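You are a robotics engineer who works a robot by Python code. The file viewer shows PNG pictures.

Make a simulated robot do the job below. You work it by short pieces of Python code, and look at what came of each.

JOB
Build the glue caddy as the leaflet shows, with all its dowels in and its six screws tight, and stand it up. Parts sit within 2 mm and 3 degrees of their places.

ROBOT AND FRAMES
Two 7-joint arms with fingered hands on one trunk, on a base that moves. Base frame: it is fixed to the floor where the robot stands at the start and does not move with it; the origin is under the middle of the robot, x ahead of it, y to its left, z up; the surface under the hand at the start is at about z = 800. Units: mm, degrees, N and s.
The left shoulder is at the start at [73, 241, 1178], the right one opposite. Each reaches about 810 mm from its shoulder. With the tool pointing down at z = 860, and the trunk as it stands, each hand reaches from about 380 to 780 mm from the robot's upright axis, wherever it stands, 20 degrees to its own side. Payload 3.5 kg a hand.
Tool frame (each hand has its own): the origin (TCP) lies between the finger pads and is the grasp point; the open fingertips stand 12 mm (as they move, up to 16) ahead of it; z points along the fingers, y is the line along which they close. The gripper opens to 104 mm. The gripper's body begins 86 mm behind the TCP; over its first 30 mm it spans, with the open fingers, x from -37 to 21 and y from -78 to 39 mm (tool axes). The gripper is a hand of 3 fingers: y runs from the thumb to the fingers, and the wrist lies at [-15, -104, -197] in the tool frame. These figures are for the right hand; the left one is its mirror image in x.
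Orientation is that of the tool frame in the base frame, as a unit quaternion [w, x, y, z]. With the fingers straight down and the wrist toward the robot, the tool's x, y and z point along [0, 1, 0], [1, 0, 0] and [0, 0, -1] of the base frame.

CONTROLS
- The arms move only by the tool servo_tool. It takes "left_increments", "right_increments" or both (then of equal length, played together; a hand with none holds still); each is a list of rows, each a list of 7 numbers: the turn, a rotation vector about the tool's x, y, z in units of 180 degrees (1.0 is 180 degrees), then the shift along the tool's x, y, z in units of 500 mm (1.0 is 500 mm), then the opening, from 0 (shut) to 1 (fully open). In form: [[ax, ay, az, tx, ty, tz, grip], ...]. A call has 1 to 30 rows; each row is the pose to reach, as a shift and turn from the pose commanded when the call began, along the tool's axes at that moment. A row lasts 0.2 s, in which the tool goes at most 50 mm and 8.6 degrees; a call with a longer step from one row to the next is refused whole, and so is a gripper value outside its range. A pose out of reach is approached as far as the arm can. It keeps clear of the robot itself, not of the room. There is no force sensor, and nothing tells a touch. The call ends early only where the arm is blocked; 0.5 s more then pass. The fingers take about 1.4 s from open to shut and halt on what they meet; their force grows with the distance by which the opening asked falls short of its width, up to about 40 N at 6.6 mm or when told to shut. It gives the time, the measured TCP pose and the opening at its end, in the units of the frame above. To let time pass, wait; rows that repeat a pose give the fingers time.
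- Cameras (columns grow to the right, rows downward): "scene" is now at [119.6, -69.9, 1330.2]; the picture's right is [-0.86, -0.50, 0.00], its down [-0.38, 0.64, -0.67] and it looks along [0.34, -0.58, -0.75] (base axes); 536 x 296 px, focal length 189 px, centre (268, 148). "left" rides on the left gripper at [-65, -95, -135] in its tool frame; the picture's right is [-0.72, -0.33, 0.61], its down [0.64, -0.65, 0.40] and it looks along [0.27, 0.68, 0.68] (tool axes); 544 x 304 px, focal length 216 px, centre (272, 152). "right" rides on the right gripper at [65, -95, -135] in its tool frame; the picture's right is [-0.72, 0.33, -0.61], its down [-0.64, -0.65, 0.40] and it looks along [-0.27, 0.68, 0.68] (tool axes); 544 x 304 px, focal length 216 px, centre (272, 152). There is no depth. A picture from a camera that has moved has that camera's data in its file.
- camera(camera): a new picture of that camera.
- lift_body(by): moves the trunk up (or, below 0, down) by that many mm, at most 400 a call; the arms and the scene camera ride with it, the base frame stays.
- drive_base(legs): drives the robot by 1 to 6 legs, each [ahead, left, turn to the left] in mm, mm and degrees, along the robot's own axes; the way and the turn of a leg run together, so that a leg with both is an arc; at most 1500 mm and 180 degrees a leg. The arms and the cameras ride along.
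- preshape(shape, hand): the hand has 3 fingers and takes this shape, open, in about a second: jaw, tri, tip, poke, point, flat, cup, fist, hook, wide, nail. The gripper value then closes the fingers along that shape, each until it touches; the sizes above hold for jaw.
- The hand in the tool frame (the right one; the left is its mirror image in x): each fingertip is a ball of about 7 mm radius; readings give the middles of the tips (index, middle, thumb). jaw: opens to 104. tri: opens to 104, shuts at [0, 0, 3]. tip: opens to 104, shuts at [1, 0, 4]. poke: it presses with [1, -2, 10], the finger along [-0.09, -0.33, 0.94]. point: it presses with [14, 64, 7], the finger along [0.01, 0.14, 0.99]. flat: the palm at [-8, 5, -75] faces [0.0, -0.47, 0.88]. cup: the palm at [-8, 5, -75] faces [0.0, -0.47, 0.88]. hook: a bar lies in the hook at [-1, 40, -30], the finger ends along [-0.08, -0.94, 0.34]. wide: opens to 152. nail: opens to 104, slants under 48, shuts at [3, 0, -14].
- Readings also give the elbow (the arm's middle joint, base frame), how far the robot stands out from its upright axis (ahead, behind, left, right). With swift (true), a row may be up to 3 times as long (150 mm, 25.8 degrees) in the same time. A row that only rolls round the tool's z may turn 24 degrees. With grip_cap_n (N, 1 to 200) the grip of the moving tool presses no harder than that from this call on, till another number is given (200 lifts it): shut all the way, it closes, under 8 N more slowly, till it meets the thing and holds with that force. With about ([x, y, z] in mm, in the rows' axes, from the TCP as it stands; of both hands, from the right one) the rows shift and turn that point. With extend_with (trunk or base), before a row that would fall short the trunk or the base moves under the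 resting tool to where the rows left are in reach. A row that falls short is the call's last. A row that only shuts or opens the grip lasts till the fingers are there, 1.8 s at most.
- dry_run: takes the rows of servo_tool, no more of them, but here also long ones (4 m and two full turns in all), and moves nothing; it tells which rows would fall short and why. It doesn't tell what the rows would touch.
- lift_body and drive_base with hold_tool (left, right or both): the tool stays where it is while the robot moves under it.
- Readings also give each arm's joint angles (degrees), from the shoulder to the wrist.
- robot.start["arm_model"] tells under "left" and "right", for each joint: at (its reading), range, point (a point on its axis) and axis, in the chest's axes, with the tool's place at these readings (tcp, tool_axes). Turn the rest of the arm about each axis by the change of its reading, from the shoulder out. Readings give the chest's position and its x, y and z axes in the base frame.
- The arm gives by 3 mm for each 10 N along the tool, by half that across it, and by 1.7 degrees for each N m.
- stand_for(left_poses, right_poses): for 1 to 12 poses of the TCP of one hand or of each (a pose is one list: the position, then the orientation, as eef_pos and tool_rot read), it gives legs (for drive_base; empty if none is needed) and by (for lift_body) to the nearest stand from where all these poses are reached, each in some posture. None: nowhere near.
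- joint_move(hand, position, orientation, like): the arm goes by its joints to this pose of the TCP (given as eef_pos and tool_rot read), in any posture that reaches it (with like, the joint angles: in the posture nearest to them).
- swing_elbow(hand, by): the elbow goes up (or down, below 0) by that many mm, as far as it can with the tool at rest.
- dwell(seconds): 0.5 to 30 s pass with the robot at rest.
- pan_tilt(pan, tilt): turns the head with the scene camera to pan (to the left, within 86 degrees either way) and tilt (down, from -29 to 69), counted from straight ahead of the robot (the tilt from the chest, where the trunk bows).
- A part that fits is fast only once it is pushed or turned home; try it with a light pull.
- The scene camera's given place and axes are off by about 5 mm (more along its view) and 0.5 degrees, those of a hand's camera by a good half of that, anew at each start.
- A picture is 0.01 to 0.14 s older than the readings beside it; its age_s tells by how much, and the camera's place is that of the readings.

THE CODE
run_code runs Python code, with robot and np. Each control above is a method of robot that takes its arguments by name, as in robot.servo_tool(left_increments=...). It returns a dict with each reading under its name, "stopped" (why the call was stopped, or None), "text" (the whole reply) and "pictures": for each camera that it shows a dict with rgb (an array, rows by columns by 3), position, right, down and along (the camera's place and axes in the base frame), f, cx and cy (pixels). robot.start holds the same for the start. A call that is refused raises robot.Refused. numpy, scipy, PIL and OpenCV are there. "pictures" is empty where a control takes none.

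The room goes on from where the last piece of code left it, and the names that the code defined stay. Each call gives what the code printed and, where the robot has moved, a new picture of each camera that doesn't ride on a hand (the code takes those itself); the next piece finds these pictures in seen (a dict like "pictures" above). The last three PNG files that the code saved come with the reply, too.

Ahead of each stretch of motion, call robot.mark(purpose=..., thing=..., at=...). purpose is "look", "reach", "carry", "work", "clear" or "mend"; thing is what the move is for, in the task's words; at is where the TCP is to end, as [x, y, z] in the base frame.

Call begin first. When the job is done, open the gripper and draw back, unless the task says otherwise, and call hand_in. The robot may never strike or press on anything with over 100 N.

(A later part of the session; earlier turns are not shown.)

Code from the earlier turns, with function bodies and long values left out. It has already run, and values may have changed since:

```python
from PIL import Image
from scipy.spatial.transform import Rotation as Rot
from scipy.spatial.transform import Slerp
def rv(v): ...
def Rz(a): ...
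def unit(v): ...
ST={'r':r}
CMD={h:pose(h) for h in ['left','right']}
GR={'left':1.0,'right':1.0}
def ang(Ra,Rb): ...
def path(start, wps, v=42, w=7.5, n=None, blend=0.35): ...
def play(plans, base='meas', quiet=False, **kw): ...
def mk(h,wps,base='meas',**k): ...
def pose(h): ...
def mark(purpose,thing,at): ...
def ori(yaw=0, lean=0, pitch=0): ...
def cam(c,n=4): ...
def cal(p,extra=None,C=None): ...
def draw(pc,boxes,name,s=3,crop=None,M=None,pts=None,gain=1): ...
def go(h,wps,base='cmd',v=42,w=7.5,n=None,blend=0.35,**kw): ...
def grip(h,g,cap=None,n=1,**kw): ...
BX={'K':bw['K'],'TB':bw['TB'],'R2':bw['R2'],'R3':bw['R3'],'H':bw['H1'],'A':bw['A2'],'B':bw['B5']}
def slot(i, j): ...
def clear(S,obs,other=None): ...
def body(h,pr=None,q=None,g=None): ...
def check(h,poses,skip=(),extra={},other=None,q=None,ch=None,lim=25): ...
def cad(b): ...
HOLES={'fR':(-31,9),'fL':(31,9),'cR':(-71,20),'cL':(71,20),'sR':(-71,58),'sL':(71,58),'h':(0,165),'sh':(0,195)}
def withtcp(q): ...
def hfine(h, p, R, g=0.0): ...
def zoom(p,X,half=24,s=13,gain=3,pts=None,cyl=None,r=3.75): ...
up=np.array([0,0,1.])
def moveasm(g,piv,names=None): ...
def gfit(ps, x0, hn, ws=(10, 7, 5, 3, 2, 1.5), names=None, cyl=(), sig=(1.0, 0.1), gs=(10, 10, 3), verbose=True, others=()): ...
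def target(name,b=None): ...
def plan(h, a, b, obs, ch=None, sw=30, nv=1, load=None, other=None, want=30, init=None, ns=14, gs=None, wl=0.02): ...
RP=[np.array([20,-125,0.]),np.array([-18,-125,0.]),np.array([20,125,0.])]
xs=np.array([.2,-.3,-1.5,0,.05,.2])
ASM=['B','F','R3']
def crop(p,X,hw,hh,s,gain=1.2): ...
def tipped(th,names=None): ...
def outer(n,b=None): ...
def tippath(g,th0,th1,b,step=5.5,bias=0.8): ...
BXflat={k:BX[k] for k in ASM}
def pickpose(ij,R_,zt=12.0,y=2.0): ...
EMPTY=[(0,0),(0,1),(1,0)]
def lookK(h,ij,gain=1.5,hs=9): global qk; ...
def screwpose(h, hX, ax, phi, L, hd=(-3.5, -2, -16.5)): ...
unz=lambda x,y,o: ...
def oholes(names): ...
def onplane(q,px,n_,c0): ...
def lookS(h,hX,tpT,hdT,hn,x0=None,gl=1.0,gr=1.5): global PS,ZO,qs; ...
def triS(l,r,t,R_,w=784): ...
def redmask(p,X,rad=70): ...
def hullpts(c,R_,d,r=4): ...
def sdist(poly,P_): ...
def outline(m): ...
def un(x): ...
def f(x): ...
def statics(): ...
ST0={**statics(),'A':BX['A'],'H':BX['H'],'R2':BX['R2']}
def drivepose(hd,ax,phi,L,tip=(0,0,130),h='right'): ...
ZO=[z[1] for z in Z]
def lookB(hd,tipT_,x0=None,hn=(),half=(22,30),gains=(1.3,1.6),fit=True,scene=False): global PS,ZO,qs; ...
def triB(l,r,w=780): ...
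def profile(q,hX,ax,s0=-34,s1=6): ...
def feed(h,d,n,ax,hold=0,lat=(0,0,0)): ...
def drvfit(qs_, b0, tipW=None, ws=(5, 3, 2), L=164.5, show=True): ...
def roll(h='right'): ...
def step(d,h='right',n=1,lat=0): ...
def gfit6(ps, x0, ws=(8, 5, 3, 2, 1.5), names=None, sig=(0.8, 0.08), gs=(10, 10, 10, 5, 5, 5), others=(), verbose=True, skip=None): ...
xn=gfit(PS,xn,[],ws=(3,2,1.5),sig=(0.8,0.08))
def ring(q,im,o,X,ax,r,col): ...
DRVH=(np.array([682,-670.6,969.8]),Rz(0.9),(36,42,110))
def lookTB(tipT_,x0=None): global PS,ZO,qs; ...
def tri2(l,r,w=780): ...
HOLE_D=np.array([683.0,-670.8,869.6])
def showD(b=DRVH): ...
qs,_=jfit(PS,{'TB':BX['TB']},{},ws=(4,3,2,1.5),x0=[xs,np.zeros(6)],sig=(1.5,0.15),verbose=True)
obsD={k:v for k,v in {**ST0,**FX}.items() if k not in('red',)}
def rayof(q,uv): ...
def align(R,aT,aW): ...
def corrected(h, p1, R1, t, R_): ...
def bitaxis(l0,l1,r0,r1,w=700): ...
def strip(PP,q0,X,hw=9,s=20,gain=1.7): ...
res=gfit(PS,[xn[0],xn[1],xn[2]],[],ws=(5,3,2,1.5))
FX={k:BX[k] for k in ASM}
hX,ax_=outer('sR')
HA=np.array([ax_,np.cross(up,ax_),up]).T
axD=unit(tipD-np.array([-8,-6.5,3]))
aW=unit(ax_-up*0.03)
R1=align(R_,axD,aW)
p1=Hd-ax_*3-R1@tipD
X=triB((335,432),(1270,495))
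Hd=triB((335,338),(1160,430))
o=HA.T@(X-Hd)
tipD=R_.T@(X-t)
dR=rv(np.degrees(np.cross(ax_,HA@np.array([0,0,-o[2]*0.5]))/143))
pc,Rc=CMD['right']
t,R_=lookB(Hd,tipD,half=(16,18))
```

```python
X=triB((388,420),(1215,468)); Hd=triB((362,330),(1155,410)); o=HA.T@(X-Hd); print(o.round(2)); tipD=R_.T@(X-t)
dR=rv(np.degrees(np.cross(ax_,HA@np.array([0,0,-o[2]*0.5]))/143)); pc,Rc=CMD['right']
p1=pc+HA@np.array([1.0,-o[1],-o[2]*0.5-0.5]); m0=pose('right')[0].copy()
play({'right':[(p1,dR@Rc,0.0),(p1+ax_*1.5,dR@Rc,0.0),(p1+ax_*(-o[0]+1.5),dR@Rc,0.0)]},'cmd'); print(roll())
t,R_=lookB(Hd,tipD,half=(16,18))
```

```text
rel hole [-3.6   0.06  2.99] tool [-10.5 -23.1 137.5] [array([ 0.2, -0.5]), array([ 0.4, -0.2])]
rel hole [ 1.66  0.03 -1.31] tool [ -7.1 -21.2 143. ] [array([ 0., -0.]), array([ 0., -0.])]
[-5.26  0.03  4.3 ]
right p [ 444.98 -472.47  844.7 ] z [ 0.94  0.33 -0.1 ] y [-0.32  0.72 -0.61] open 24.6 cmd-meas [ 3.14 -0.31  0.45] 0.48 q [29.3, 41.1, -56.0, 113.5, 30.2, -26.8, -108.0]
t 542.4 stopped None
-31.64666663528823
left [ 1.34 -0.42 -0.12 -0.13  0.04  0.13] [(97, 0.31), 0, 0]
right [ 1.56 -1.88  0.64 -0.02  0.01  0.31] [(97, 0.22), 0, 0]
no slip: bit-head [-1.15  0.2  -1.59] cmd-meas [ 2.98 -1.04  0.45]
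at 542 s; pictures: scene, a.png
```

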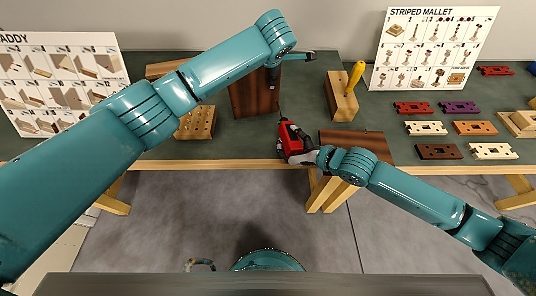

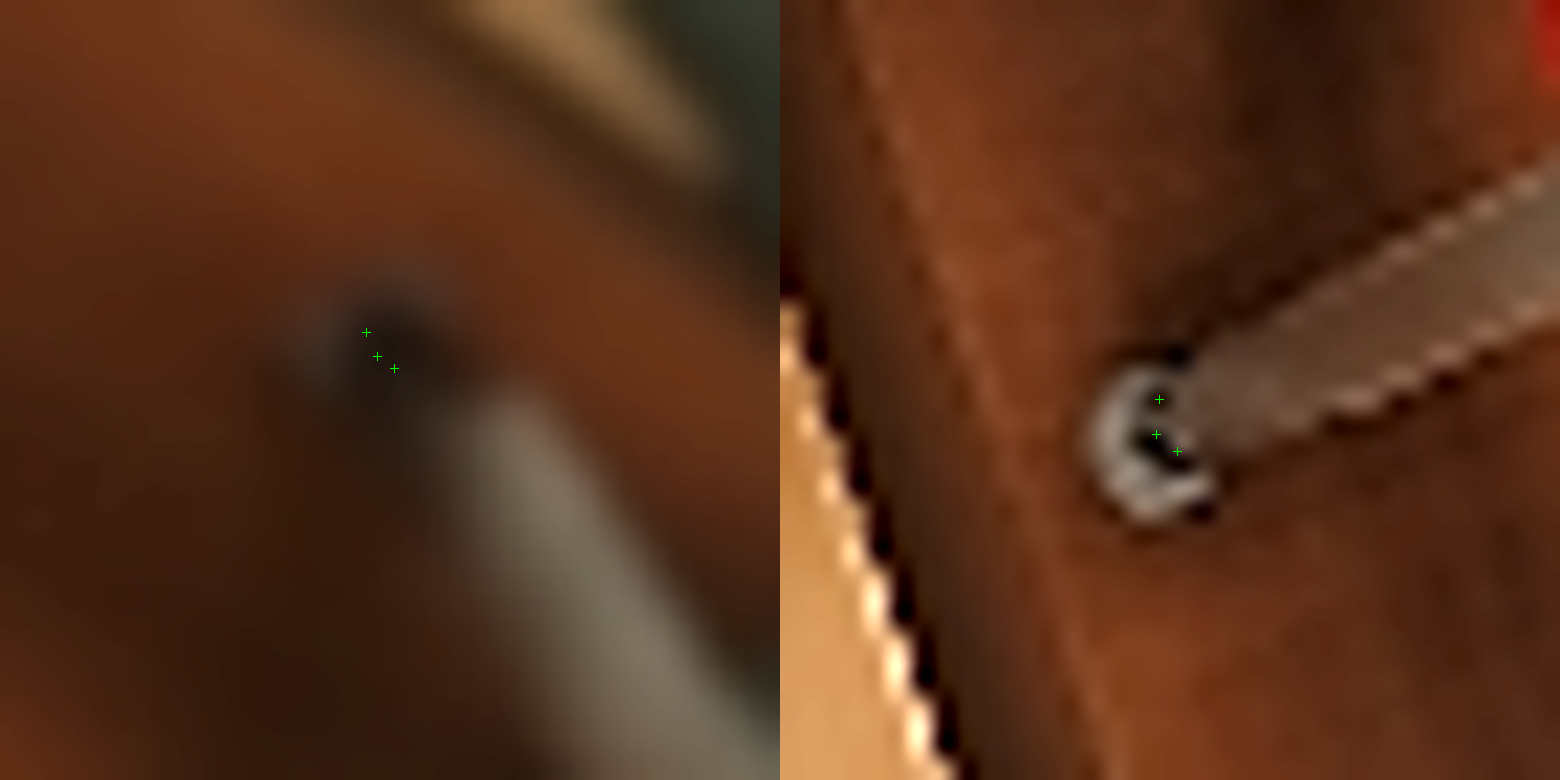

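```python
m0=pose('right')[0].copy(); l0=pose('left')[0].copy(); pl,Rl=CMD['left']; p0,R0=CMD['right']
print((pl-l0).round(1))
dl=-up*3-ax_*2.5; dr=ax_*19+up*6.5
play({'left':[(pl+dl*f,Rl,0.0) for f in (0.6,1)],'right':[(p0+dr*f,R0,0.0) for f in (0.5,1)]},'cmd',quiet=True)
Rc=CMD['right'][1]
print(HA.T@(pose('right')[0]-m0),HA.T@(CMD['right'][0]-pose('right')[0]),np.degrees(Rot.from_matrix(Rc.T@pose('right')[1]).as_rotvec()).round(2),roll(),ST['r']['right_fingertips'],(HA.T@(pose('left')[0]-l0)).round(1))
PP=[];PL=[]
for k in range(3):
    PP.append(cam('right',1)); PL.append(cam('left',1))
p1=pose('right')[0]
play({'left':[(pl+dl*0.5,Rl,0.0),(pl+up*6,Rl,0.0),(pl+up*12,Rl,0.0)],'right':[(p0+dr*0.4,R0,0.0),(p1-ax_*3+up*1,R0,0.0),(p1-ax_*16+up*5,R0,0.0)]},'cmd')
for q in PP:
    t_,Rq_=withtcp(q)['tcp']; print(t_.round(1),(np.degrees(Rot.from_matrix(Rc.T@Rq_).as_rotvec())+[0,0,0.29]).round(2))
print(roll(),ST['r']['right_fingertips'])
t,R_=lookB(Hd,tipD,half=(16,18))
Image.fromarray(np.vstack([strip(PP,qs[1],Hd-ax_*1),strip(PL,qs[0],Hd-ax_*2,gain=2.2)])).save('b.png')
```

```text
[ -2.4  -1.4 -19.9]
[6.5  1.92 4.1 ] [15.48 -2.96  2.85] [-0.68  0.15 -1.08] -36.52187115161388 [[6.1, 9.1, 1.1], [-7.8, 20.8, 3.9], [-28.1, -27.8, -2.7]] [ 2.  -1.  -0.8]
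left p [ 587.2  -415.52  927.6 ] z [ 0.01 -0.01 -1.  ] y [0.98 0.2  0.01] open 10.6 cmd-meas [-4.33 -0.75 -7.4 ] 0.96 q [77.1, -1.8, -65.7, 62.8, 24.5, -85.6, 66.8]
right p [ 434.78 -471.99  854.1 ] z [ 0.94  0.33 -0.1 ] y [-0.32  0.72 -0.61] open 24.8 cmd-meas [ 0.51 -0.86 -0.3 ] 0.21 q [27.0, 41.4, -54.0, 116.9, 28.9, -29.0, -107.4]
t 545.1 stopped None
[ 449.8 -470.1  846.6] [-0.66  0.07 -1.26]
[ 449.8 -470.1  846.6] [-0.66  0.07 -1.26]
[ 449.8 -470.1  846.6] [-0.66  0.07 -1.26]
-27.047624282736553 [[7.0, 10.6, 1.8], [-10.3, 21.5, 5.1], [-23.2, -29.6, -1.2]]
left [-0.69 -0.81  1.1  -0.1  -0.08  0.19] [(60, 0.39), 0, 0]
right [ 0.02 -0.89  0.66 -0.02  0.07  0.16] [(76, 0.47), 0, 0]
no slip: bit-head [-10.17   5.33   5.51] cmd-meas [ 0.29 -0.95 -0.3 ]
at 545 s; pictures: scene, a.png, b.png
```

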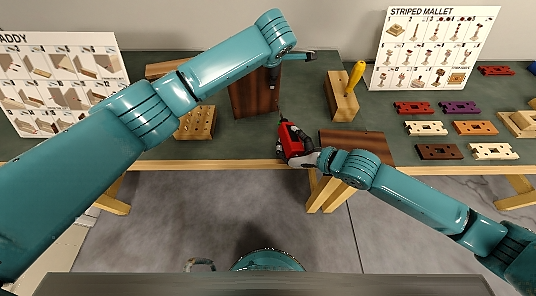

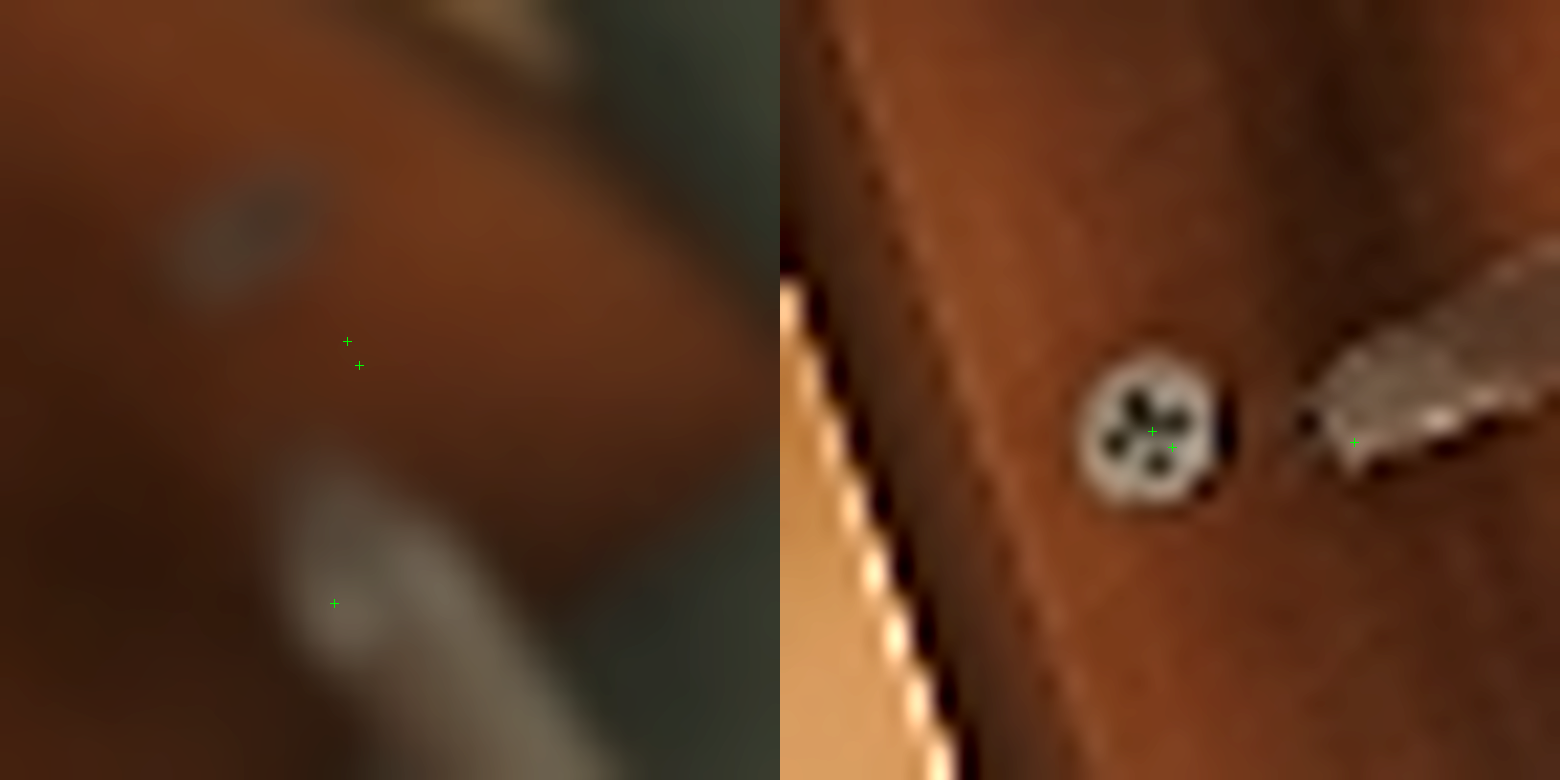

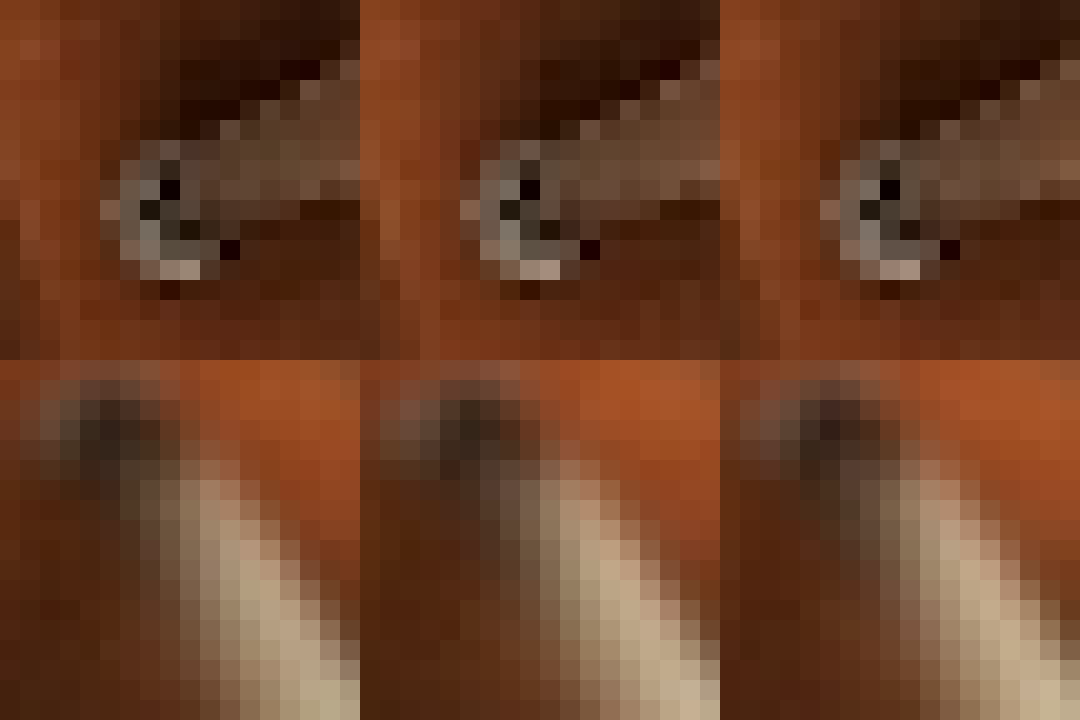

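```python
X=triB((318,455),(1308,425)); tipD=R_.T@(X-t)
Z=[zoom(q,X-ax_*45,half=hf,s=700/2/hf,gain=1.4,pts=[X,X-ax_*80]) for q,hf in zip(list(qs),(65,52))]; ZO3=[z[1] for z in Z]
Image.fromarray(np.hstack([z[0][:700,:700] for z in Z])).save('a.png')
PS3=cam('scene',8); Image.fromarray(zoom(cal(PS3,xs),X-ax_*100,half=45,s=9,gain=1.2)[0]).save('c.png')
```

```text
rel hole [-3.4   4.23  2.16] tool [ -8.3 -23.5 142.6] [array([-0.7,  1.3]), array([-1.2,  0.6])]
at 545 s; pictures: a.png, c.png
```

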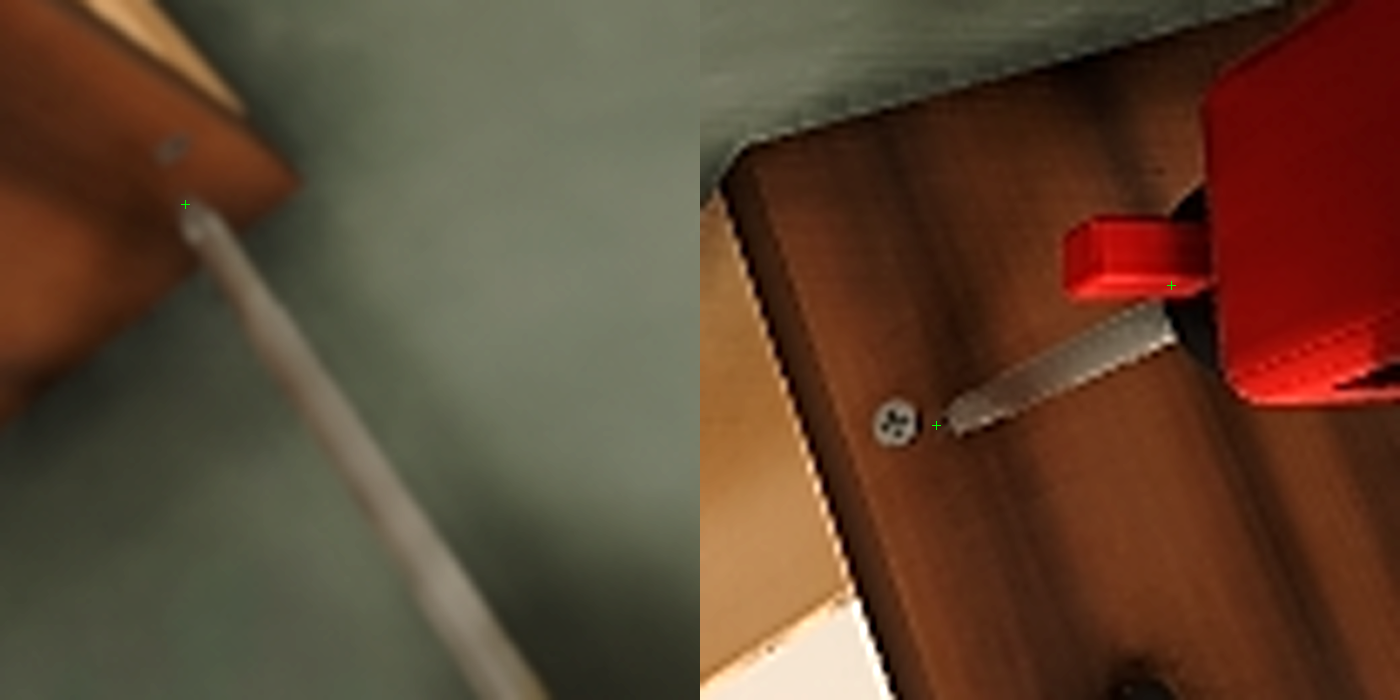

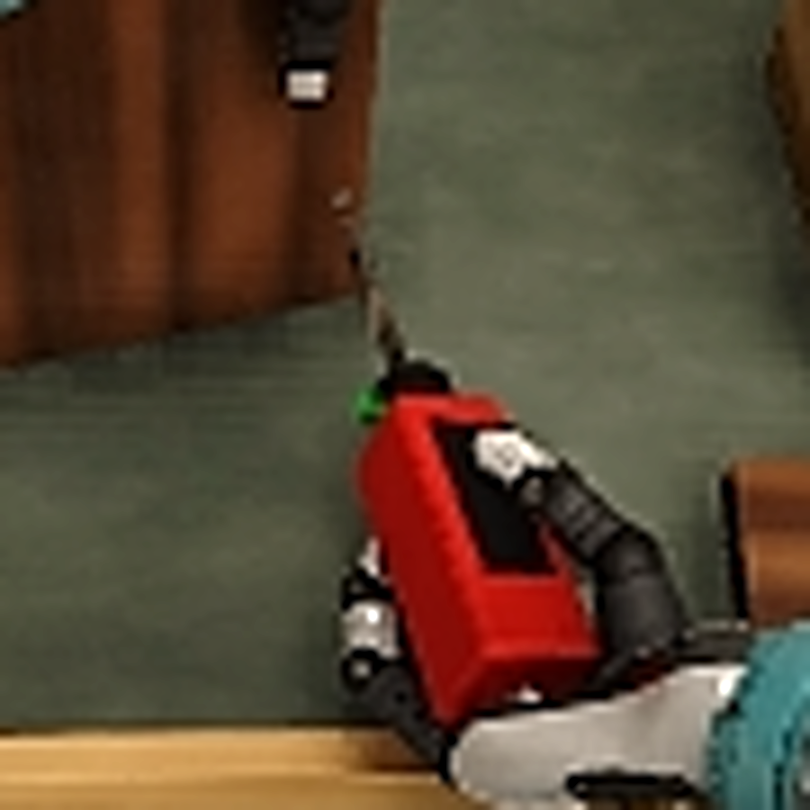

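```python
axD=bitaxis((192,203),(510,690),(945,421),(1170,322)); print('top',tipD-axD*217,'at fingers',tipD-axD*141)
tipD=tipD+np.array([-3,-0.5,-1])   # it relaxes this way after each push
def dload(tipD,axD): return np.array([[*(tipD-axD*s),r] for s,r in [(197,24),(172,24),(147,24),(127,24),(102,16),(82,9)]+[(s,4) for s in range(67,-1,-11)]])
LD=dload(tipD,axD)
def blockpose(tipD,axD,yaw,hgt):
    R1=align(ori(yaw),axD,-up); return HOLE_D+up*hgt-R1@tipD,R1
g_=blockpose(tipD,axD,-27,14); pre=blockpose(tipD,axD,-27,50); print(g_[0])
pc,Rc=CMD['right']; A_=(pc-ax_*28+up*6,Rc,0.4)
obsD={k:v for k,v in {**ST0,**FX}.items() if k not in('red',)}; oth=body('left')
sl=Slerp([0,1],Rot.from_matrix([Rc,pre[1]]))
V=plan('right',A_,(pre[0],pre[1],0.4),obsD,nv=2,load=LD,other=oth,want=30,init=[(np.array([390,-640,925.]),sl(0.2).as_matrix(),0.4),(np.array([590,-715,1125.]),sl(0.65).as_matrix(),0.4)])
def loadcheck(P_,LD,obs,oth,lim=50):
    w={}
    for i,x in enumerate(P_):
        for n,v in clear(np.c_[x[0]+LD[:,:3]@x[1].T,LD[:,3]],obs,oth).items():
            if n not in w or v<w[n][0]: w[n]=(round(v),i)
    print('load',{k:v for k,v in w.items() if v[0]<lim})
P_=path((pc,Rc,0.4),[A_]+V+[(g_[0],g_[1],0.4)],v=42,w=7.5)
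q=check('right',P_,skip=('red',),lim=40); loadcheck(P_,LD,obsD,oth)
```

```text
tool [ 0.04 -0.12  0.99] hole [ 1.   -0.02 -0.06]
top [-18.09   3.08 -72.51] at fingers [-14.65  -6.23   2.83]
[ 696.84 -657.95 1026.44]
via [([380.0, -645.0, 921.0], 3), ([586.0, -713.0, 1117.0], 1)] viol 0.0
right rows 26 ikerr 0.0 jmargin 7 q [ 80.  -4.  -2.  43. -23. -77.  28.] elbow [ 316. -625. 1118.] {'table': (20, 0), 'A': (37, 0)}
load {'TB': (11, 25), 'yellow': (26, 7), 'leaf2': (26, 18), 'B': (24, 0), 'R3': (42, 0), 'other': (46, 0)}
at 545 s; pictures: none, as the robot has not moved
```

```python
mark('carry','red driver',g_[0]-up*78)
play({'right':[(x[0],x[1],0.0) for x in P_]},'cmd'); print(roll(),ST['r']['right_fingertips'])
t,R_=lookTB(tipD)
```

```text
right p [ 696.02 -658.31 1024.8 ] z [ 0.09 -0.09 -0.99] y [ 0.89 -0.45  0.12] open 23.6 cmd-meas [0.83 0.35 1.64] 0.37 q [81.1, 1.8, -16.8, 43.4, -8.9, -79.3, 33.4]
t 550.7 stopped None
-36.639499664985266 [[6.8, 7.2, 1.2], [-9.5, 21.0, 5.2], [-28.4, -28.2, -2.7]]
scene [ 0.46 -1.55 -0.02  0.18  0.01 -0.04] [(40, 0.14), 0, 0]
right [ 1.44 -3.23  2.19  0.21  0.07  0.05] [(48, 0.12), 0, 0]
no slip: tip-hole [ 4.1 -1.1 14.3]
at 551 s; pictures: scene, a.png
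```

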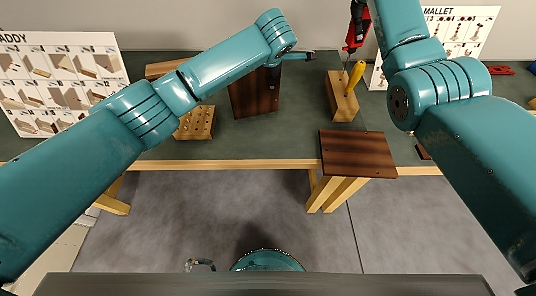

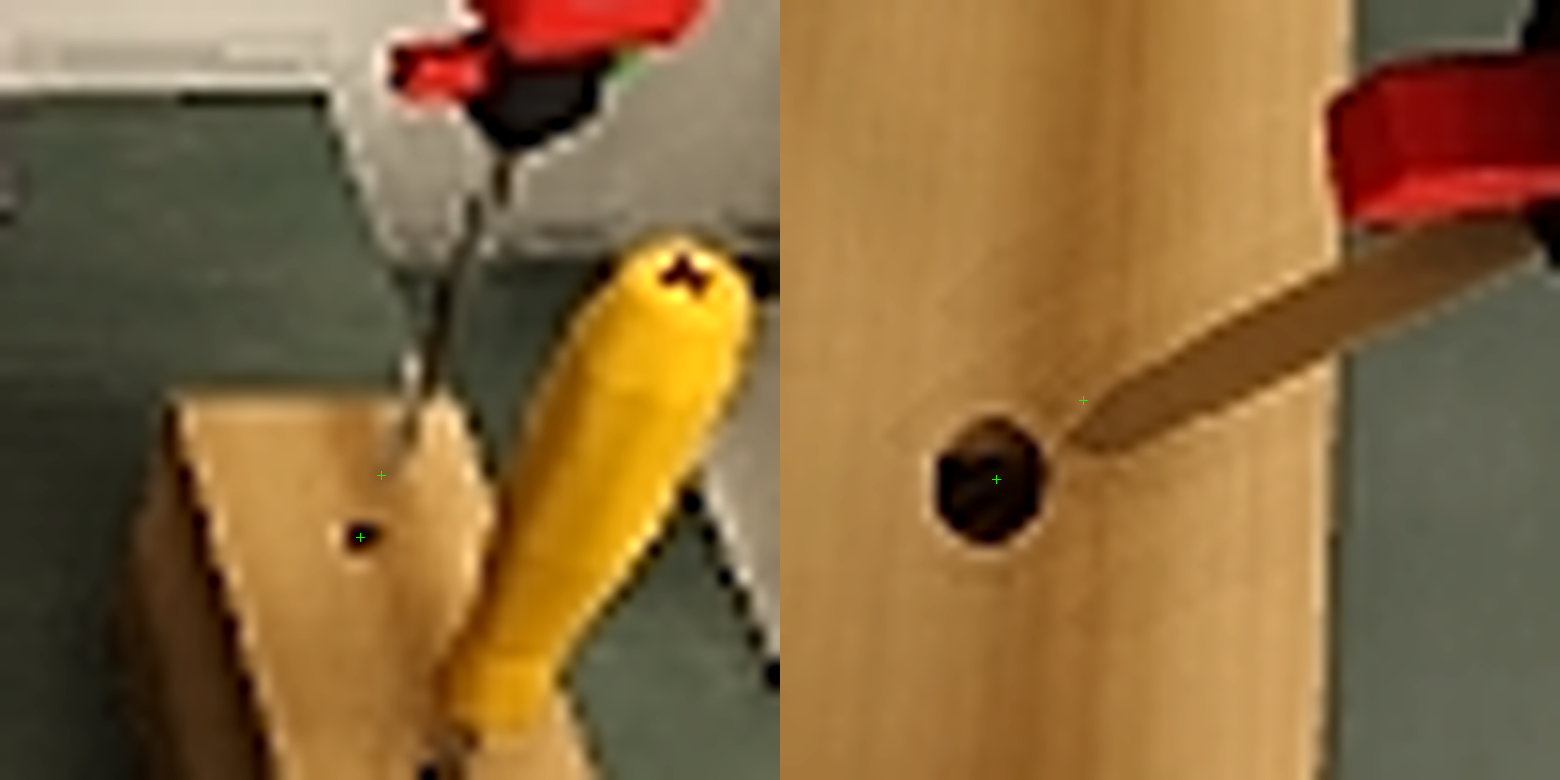

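```python
def tiphole(tp,hp,zt,w=780):
    q=qs[1]; d=rayof(q,unz(tp[0]-w,tp[1],ZO[1])); s=(zt-R_[:,2]@(q['position']-t))/(R_[:,2]@d); X=q['position']+d*s
    d=rayof(q,unz(hp[0]-w,hp[1],ZO[1])); Hh=q['position']+d*(HOLE_D[2]-q['position'][2])/d[2]
    print('tip tool',(R_.T@(X-t)).round(1),'tip-hole',(X-Hh).round(1),'hole',Hh.round(1)); return X,Hh
X,Hh=tiphole((1066,440),(990,483),141.0); tipD=R_.T@(X-t)
axD=unit(tipD-np.array([-16.5,-6.2,3])); print('axis',(R_@axD).round(3))
R1=align(ori(-30),axD,-up); p1=Hh+up*2.5-R1@tipD
pc,Rc=corrected('right',p1,R1,t,R_); go('right',[(pc,Rc,0.0)],n=2)
t,R_=lookTB(tipD)
```

```text
tip tool [-11.6 -27.6 141. ] tip-hole [ 1.1 -0.2 14.5] hole [ 682.6 -670.3  869.6]
axis [-0.03  0.01 -1.  ]
right p [ 690.63 -658.29 1012.4 ] z [ 0.12 -0.1  -0.99] y [ 0.86 -0.49  0.15] open 23.7 cmd-meas [0.73 0.72 0.71] 0.37 q [76.5, 2.1, -17.7, 49.5, -11.5, -80.6, 37.5]
t 551.6 stopped None
scene [ 0.44 -1.53 -0.19  0.19  0.   -0.05] [(40, 0.12), 0, 0]
right [ 1.68 -4.5   1.83  0.26  0.07  0.03] [(48, 0.14), 0, 0]
no slip: tip-hole [-0.5  1.7  0.8]
at 552 s; pictures: scene, a.png
```

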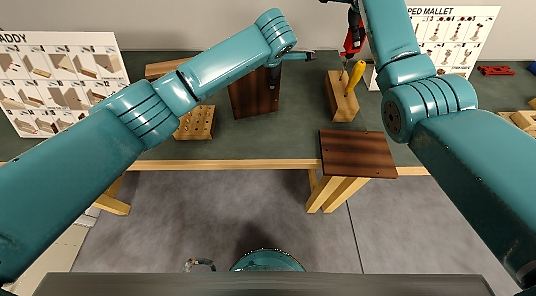

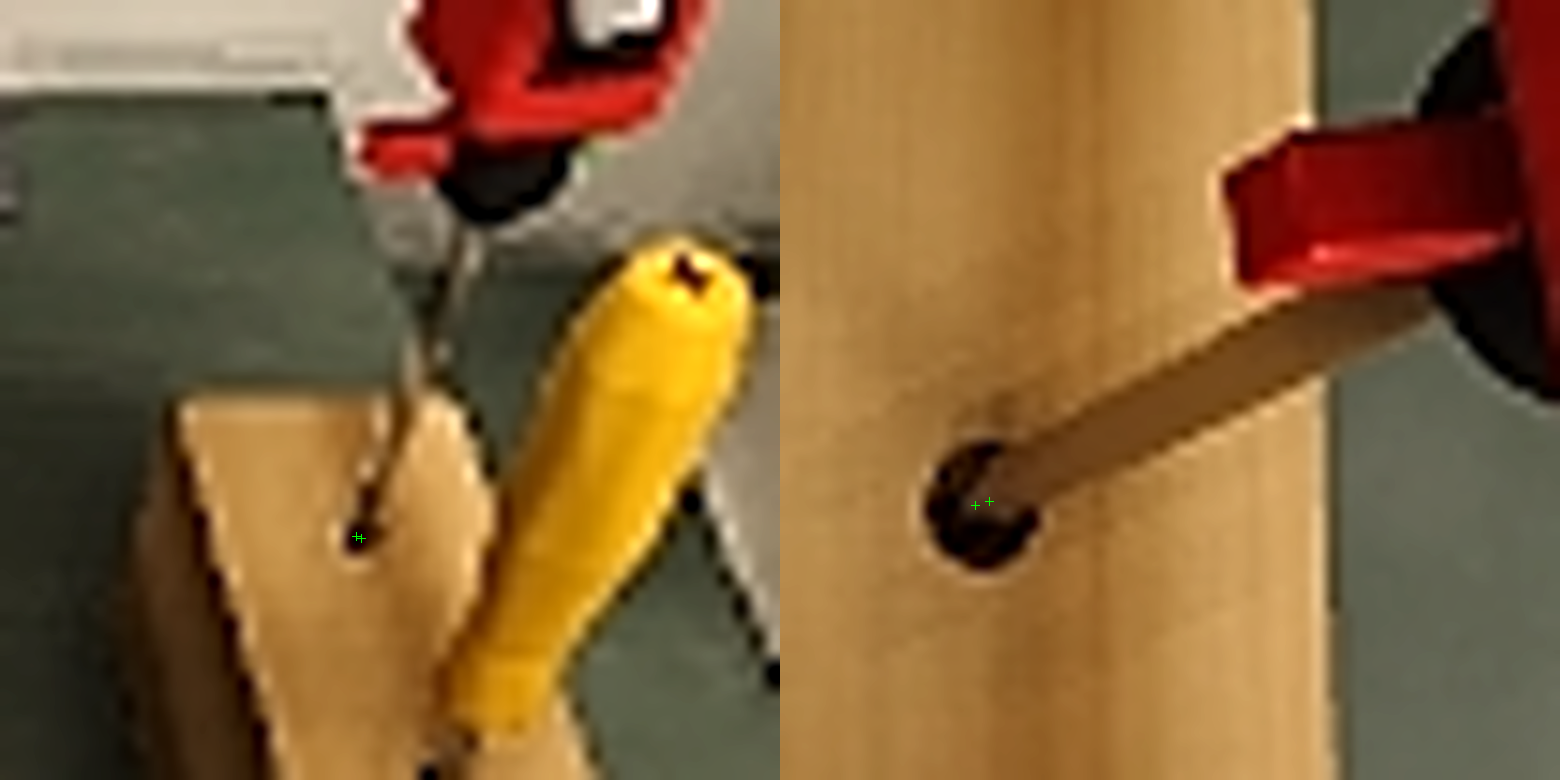

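```python
X,Hh=tiphole((973,503),(983,505),141.0); o=X-Hh
def sink(steps,lat=np.zeros(3),lim=2.3):
    for dz,n in steps:
        p,R=CMD['right']; play({'right':[(p+lat+up*dz*(k+1)/n,R,GR['right']) for k in range(n)]},'cmd',quiet=True); lat=np.zeros(3)
        df=CMD['right'][0]-pose('right')[0]; print(pose('right')[0].round(1),df.round(1),round(roll()))
        if df[2]<-lim: return False
    return True
ok=sink([(-14,3),(-22,2),(-22,2)],lat=-o*[1,1,0])
t,R_=lookTB(tipD)
```

```text
tip tool [-11.4 -27.6 141. ] tip-hole [0.  1.3 0.8] hole [ 682.7 -670.3  869.6]
[ 690.9 -658.8  997. ] [ 0.4 -0.1  2.1] -38
[ 689.9 -658.5  977.5] [ 1.5 -0.4 -0.4] -35
[ 690.6 -659.1  955. ] [0.7 0.2 0.1] -35
scene [ 0.4  -1.41 -0.23  0.21  0.01 -0.01] [(39, 0.12), 0, 0]
right [ 1.23 -4.59  1.93  0.22  0.04  0.08] [(49, 0.14), 0, 0]
no slip: tip-hole [ -0.9  -0.  -55.7]
at 554 s; pictures: scene, a.png
```

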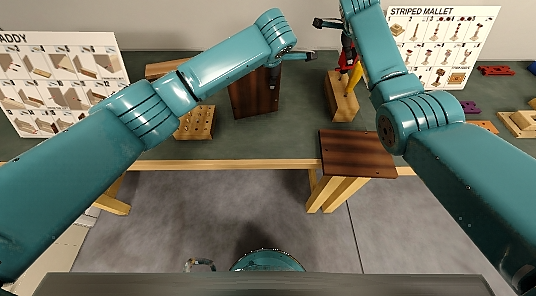

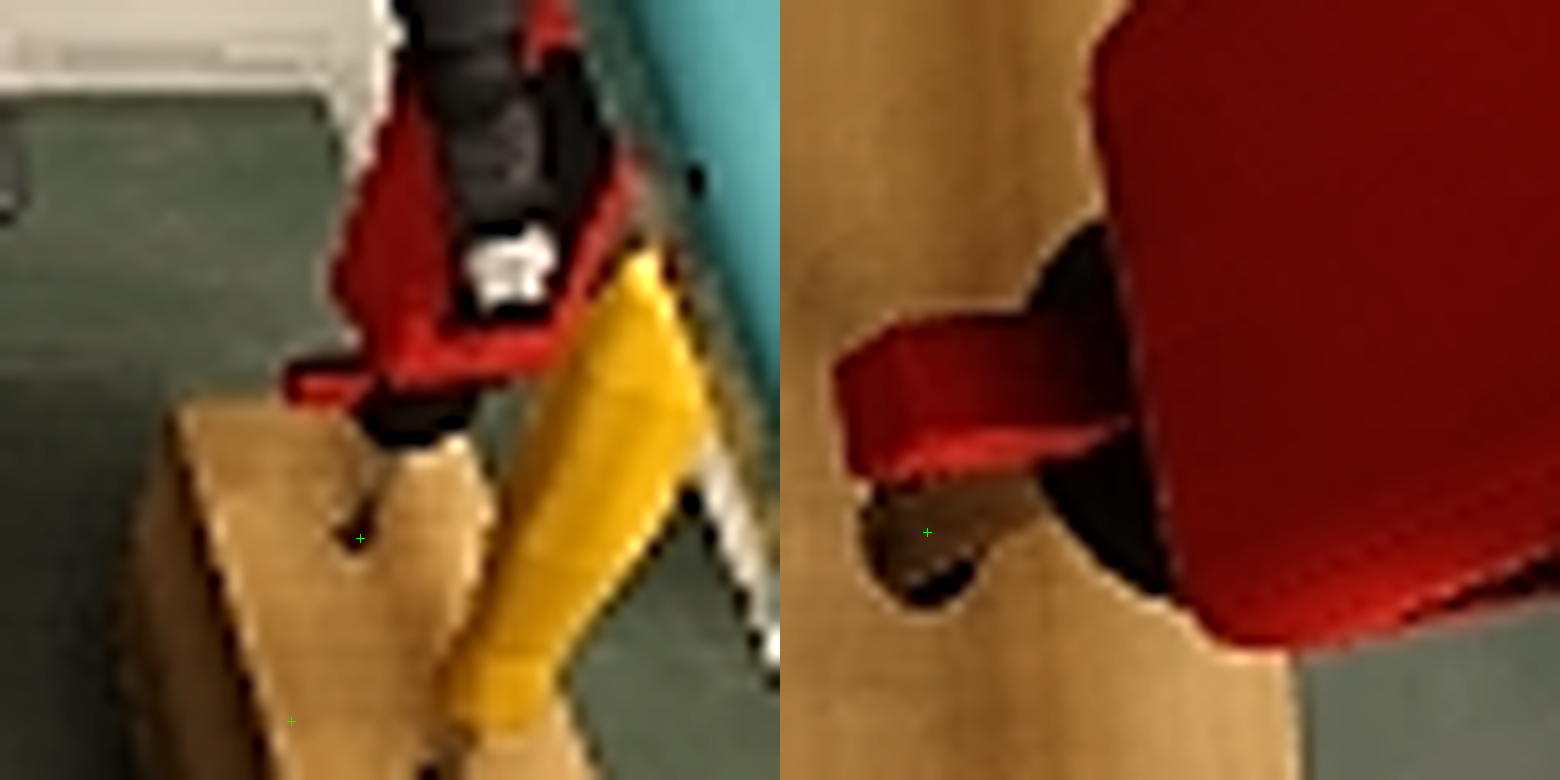

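```python
sink([(-6,1)])
mark('clear','red driver',pose('right')[0]+up*110)
grip('right',0.75)
print(BXflat,HOLES)
```

```text
[ 690.8 -659.1  950.3] [ 0.5  0.2 -1.2] -35
right p [ 692.26 -659.15  950.8 ] z [ 0.12 -0.1  -0.99] y [ 0.86 -0.49  0.15] open 75.8 cmd-meas [-0.92  0.24 -1.69] 0.37 q [71.3, 2.1, -18.2, 46.9, -13.0, -73.7, 40.7]
t 556.5 stopped None
tips [[6.6, 45.8, 3.3], [-10.8, 46.0, 4.2], [-0.1, -48.6, 3.8]]
{'B': (array([ 451.09, -389.77,  809.2 ]), array([[ 0.15,  0.99,  0.  ],
       [-0.99,  0.15,  0.  ],
       [ 0.  ,  0.  ,  1.  ]]), (160, 210, 18)), 'F': (array([ 546.05, -375.69,  943.2 ]), array([[ 0.15,  0.  , -0.99],
       [-0.99,  0.  , -0.15],
       [ 0.  ,  1.  ,  0.  ]]), (124, 250, 18)), 'R3': (array([ 525.8 , -450.47,  943.2 ]), array([[ 0.99,  0.  ,  0.15],
       [ 0.15,  0.  , -0.99],
       [ 0.  ,  1.  ,  0.  ]]), (80, 250, 18))} {'fR': (-30, 9), 'fL': (30, 9), 'cR': (-71, 20), 'cL': (71, 20), 'sR': (-71, 58), 'sL': (71, 58), 'h': (0, 165), 'sh': (0, 195)}
at 557 s; pictures: scene
```

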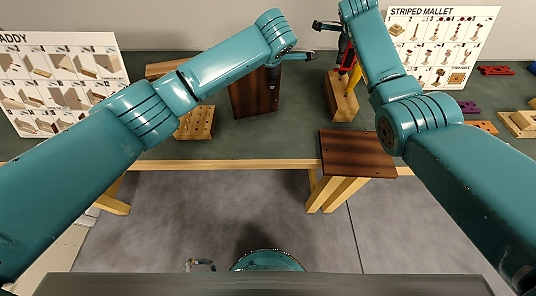

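```python
PS=[cam('left',8),cam('scene',8)]
res=gfit(PS,[xn[0],xn[2]],[],ws=(7,5,3,2,1.5)); FX={k:BX[k] for k in ASM}; print(res, outer('sR'))
Image.fromarray(np.hstack([draw(cal(PS[0],res[0]),FX,None,2.5,(150,40,460,304))[:660],draw(cal(PS[1],res[1]),FX,None,6,(200,20,330,130))[:660]])).save('a.png')
```

```text
assembly moved [ 0.07 -0.07  2.73] now [ 571.74 -366.51  905.2 ] [-76.3  57.1 -57.1]
[array([-1.35, -0.77, -0.27, -0.19,  0.01,  0.  ]), array([ 0.08, -0.78, -2.  ,  0.06,  0.04,  0.16])] (array([ 583.12, -437.17,  858.2 ]), array([0.96, 0.28, 0.  ]))
at 557 s; pictures: a.png
```

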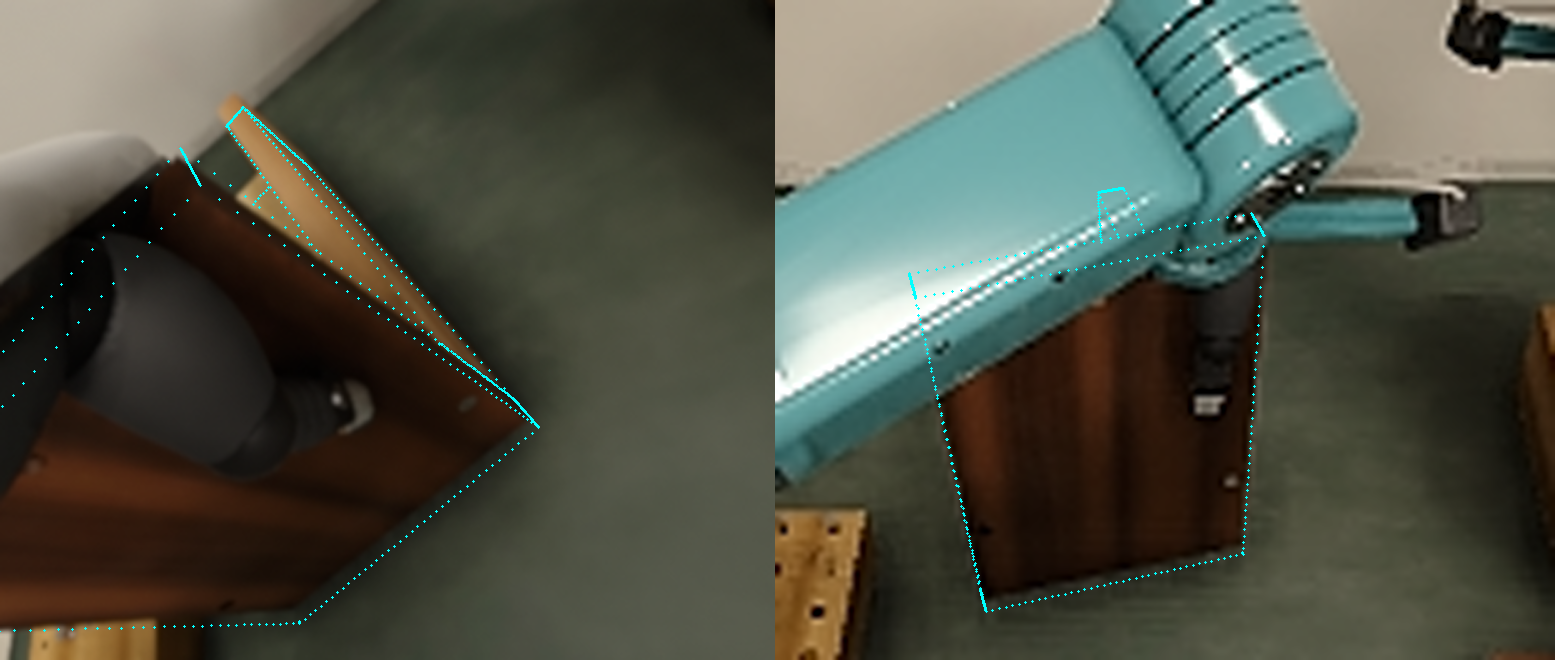

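```python
def flat_at(c,hd):
    b=(np.array([c[0],c[1],809.2]),Rz(hd-90),(160,210,18)); return b
Bf=flat_at((447,-390),5); print(Bf[1].round(2))
def asm_of(b,names):
    o={'B':b}
    for k in names:
        if k!='B': o[k]=target(k,b)
    return o
FXp=asm_of(Bf,ASM); O_,A_=cad(Bf); cL=O_+A_@[71,20,0]; print(cL)
for ij in [(0,2),(0,3),(1,2),(2,0),(2,1),(2,2),(2,3),(1,1),(1,3),(3,0),(3,1),(3,2)]: print(ij,slot(*ij).round(1))
print(np.degrees(Rot.from_matrix(BX['K'][1]).as_rotvec()),BX['K'][2],EMPTY)
for k in ('R2','H','A'): print(k,BX[k][0].round(1),BX[k][1].round(2).tolist(),BX[k][2])
print(RP)
```

```text
[[ 0.09  1.    0.  ]
 [-1.    0.09 -0.  ]
 [-0.    0.    1.  ]]
[ 525.49 -311.86  818.2 ]
(0, 2) [ 479.1 -150.4  835.2]
(0, 3) [ 478.6 -120.4  835.2]
(1, 2) [ 509.1 -149.9  835.2]
(2, 0) [ 540.  -209.5  835.2]
(2, 1) [ 539.5 -179.5  835.2]
(2, 2) [ 539.1 -149.5  835.2]
(2, 3) [ 538.6 -119.5  835.2]
(1, 1) [ 509.5 -179.9  835.2]
(1, 3) [ 508.6 -119.9  835.2]
(3, 0) [ 570.  -209.   835.2]
(3, 1) [ 569.5 -179.   835.2]
(3, 2) [ 569.1 -149.   835.2]
[0.  0.  0.9] (120, 120, 35) [(0, 0), (0, 1), (1, 0)]
R2 [838.8 -13.9 809.2] [[0.96, -0.28, 0.0], [0.28, 0.96, 0.0], [0.0, 0.0, 1.0]] (80, 250, 18)
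H [706.9 -66.8 809.2] [[1.0, -0.03, 0.0], [0.03, 1.0, 0.0], [0.0, 0.0, 1.0]] (60, 250, 18)
A [ 407.6 -680.2  809.2] [[1.0, 0.05, 0.0], [-0.05, 1.0, -0.0], [-0.0, 0.0, 1.0]] (160, 210, 18)
[array([  20., -125.,    0.]), array([ -18., -125.,    0.]), array([ 20., 125.,   0.])]
at 557 s; pictures: none, as the robot has not moved
```

```python
pl,Rl=pose('left'); pr,Rr=CMD['right']
L=[(pl+np.array([0.5,0,0.3]),Rl,0.0),(pl+np.array([-24,-10,0.3]),Rz(-10)@Rl,0.0)]
Rw=[(pr+np.array([-2,-4,60]),Rr,0.75),(pr+np.array([-6,-8,112]),Rr,0.75)]
print([round(clear(hfine('right',*x),{'d':(DRVH[0],Rz(8),DRVH[2])})['d']) for x in mk('right',Rw,'cmd',n=6)])
mark('carry','glue caddy',L[-1][0])
PL=[L[0]]+path(L[0],L[1:],n=5); PR=mk('right',Rw,'cmd',n=6)
play({'left':PL,'right':PR},'cmd')
moveasm([-24,-10,-8],pl*[1,1,0])
PS=[cam('left',8),cam('scene',8),cam('right',8)]
res=gfit(PS[:2],[xn[0],xn[2]],[],ws=(10,7,5,3,2,1.5)); FX={k:BX[k] for k in ASM}; print(res, outer('sR'))
Image.fromarray(np.hstack([draw(cal(PS[0],res[0]),FX,None,2.5,(150,40,460,304))[:660],draw(cal(PS[1],res[1]),FX,None,6,(200,20,330,130))[:660]])).save('a.png')
Image.fromarray(draw(cal(PS[2],np.zeros(6)),{'d':(DRVH[0],Rz(8),DRVH[2]),'TB':BX['TB']},None,2.5)).save('b.png')
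```

```text
[2, 9, 9, 8, 16, 24]
left p [ 563.51 -423.07  927.5 ] z [ 0.   -0.01 -1.  ] y [ 1.    0.02 -0.  ] open 10.2 cmd-meas [-1.54 -2.61 -0.1 ] 0.64 q [75.9, 2.7, -66.9, 72.5, 28.8, -84.5, 61.8]
right p [ 685.53 -666.87 1060.7 ] z [ 0.12 -0.1  -0.99] y [ 0.86 -0.49  0.15] open 75.8 cmd-meas [-0.18 -0.04  0.41] 0.36 q [80.6, 2.7, -15.9, 51.4, -10.9, -85.8, 33.8]
t 558.2 stopped None
assembly moved [-1.04  1.96  1.96] now [ 553.68 -373.05  905.2 ] [-73.9  61.6 -61.6]
[array([-1.1 , -0.97, -0.23, -0.19,  0.  ,  0.02]), array([-0.24, -0.98, -2.41,  0.08,  0.  ,  0.15])] (array([ 557.56, -444.51,  858.2 ]), array([0.98, 0.18, 0.  ]))
at 558 s; pictures: scene, a.png, b.png
```

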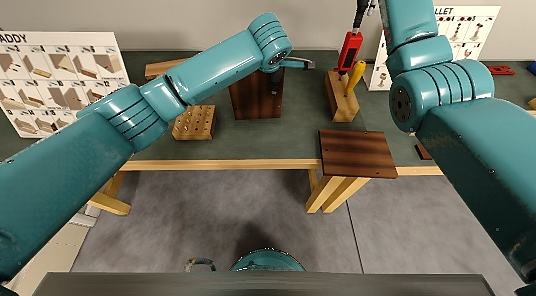

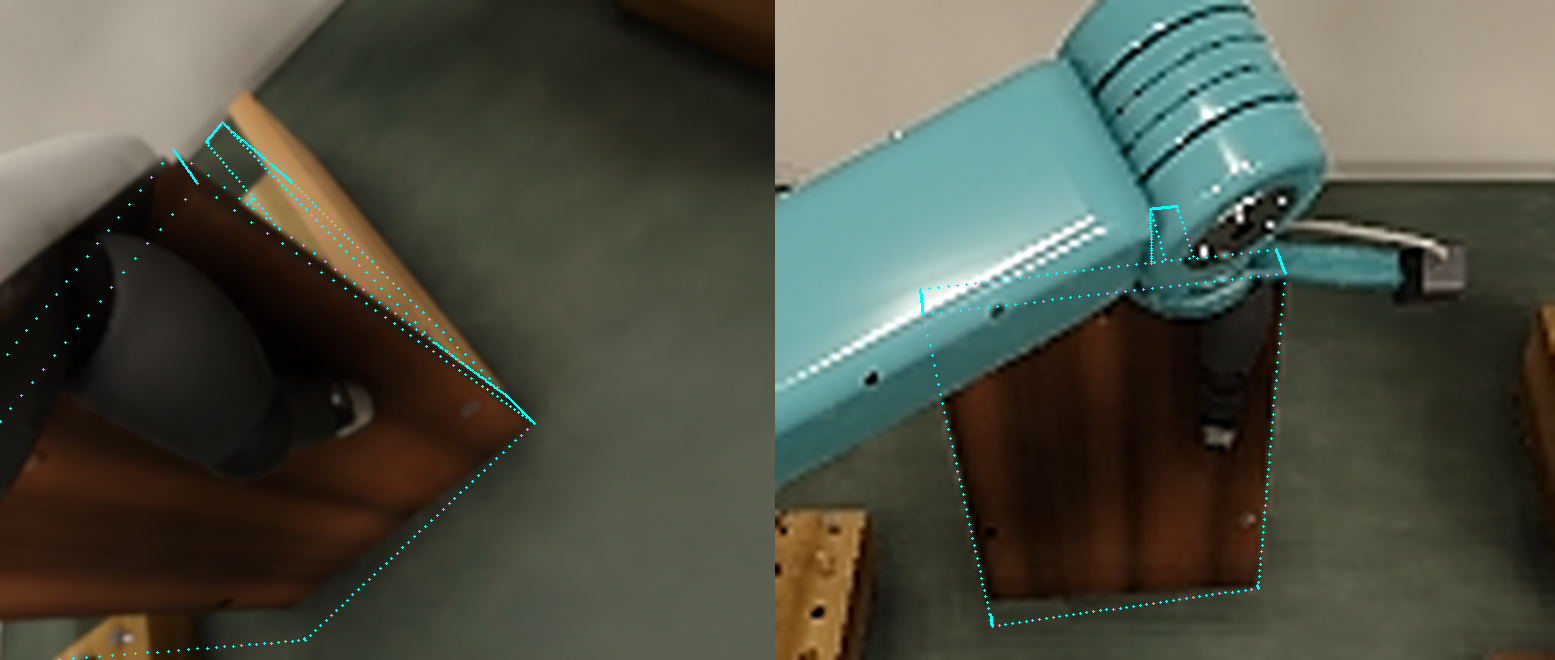

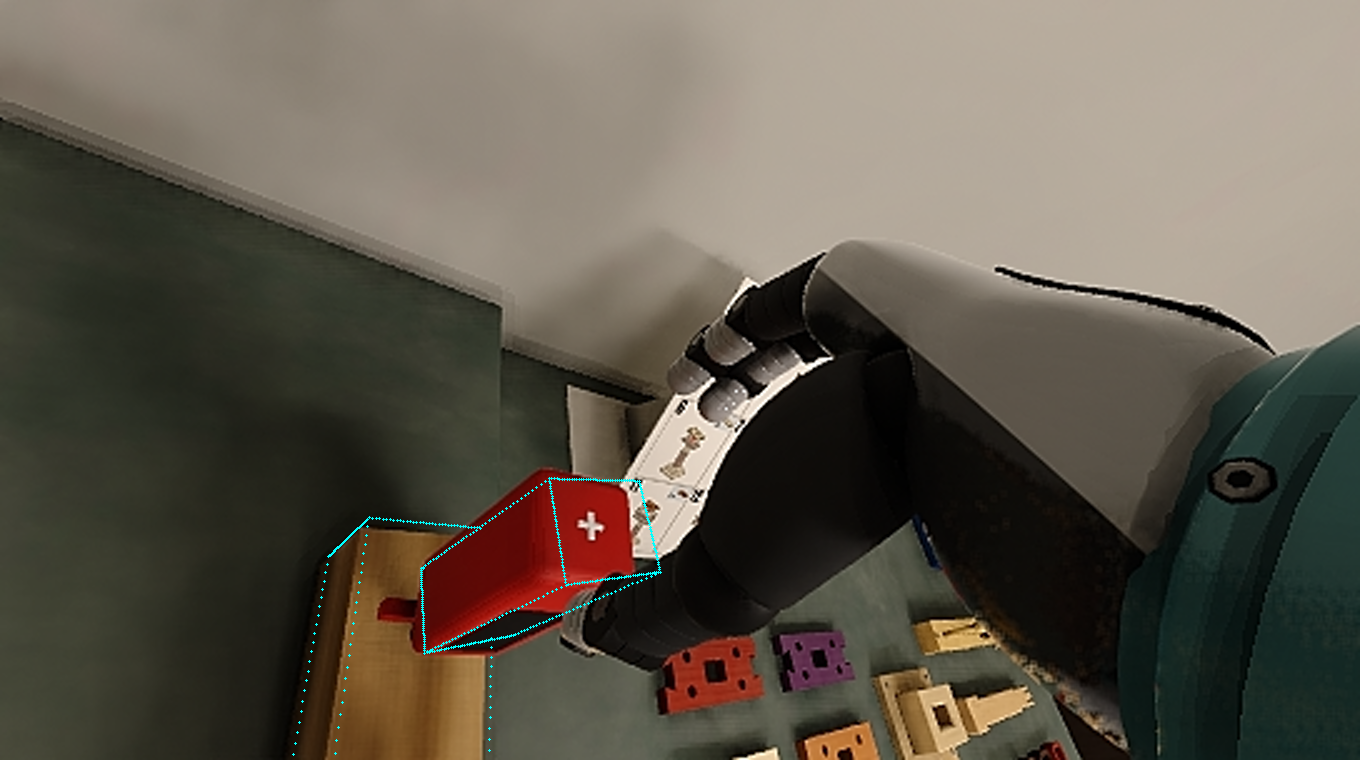

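```python
BXs={k:BX[k] for k in ASM}
moveasm([0,0,-6],np.array([563.5,-423,0]))
r6=gfit6(PS[:2],[xn[0],xn[2]])
print(r6 if len(str(r6))<1500 else type(r6))
FX={k:BX[k] for k in ASM}; print(cad(BX['B']))
```

```text
assembly moved [ 0.49  0.29  0.47  0.02 -1.04 -0.15]
[array([-1.29, -1.06, -0.44, -0.17, -0.  ,  0.  ]), array([-0.21, -0.73, -1.99,  0.04,  0.01,  0.16])]
(array([ 570.33, -371.31,  800.85]), array([[-0.07, -0.02,  1.  ],
       [ 1.  , -0.  ,  0.07],
       [-0.  ,  1.  ,  0.02]]))
at 558 s; pictures: none, as the robot has not moved
```

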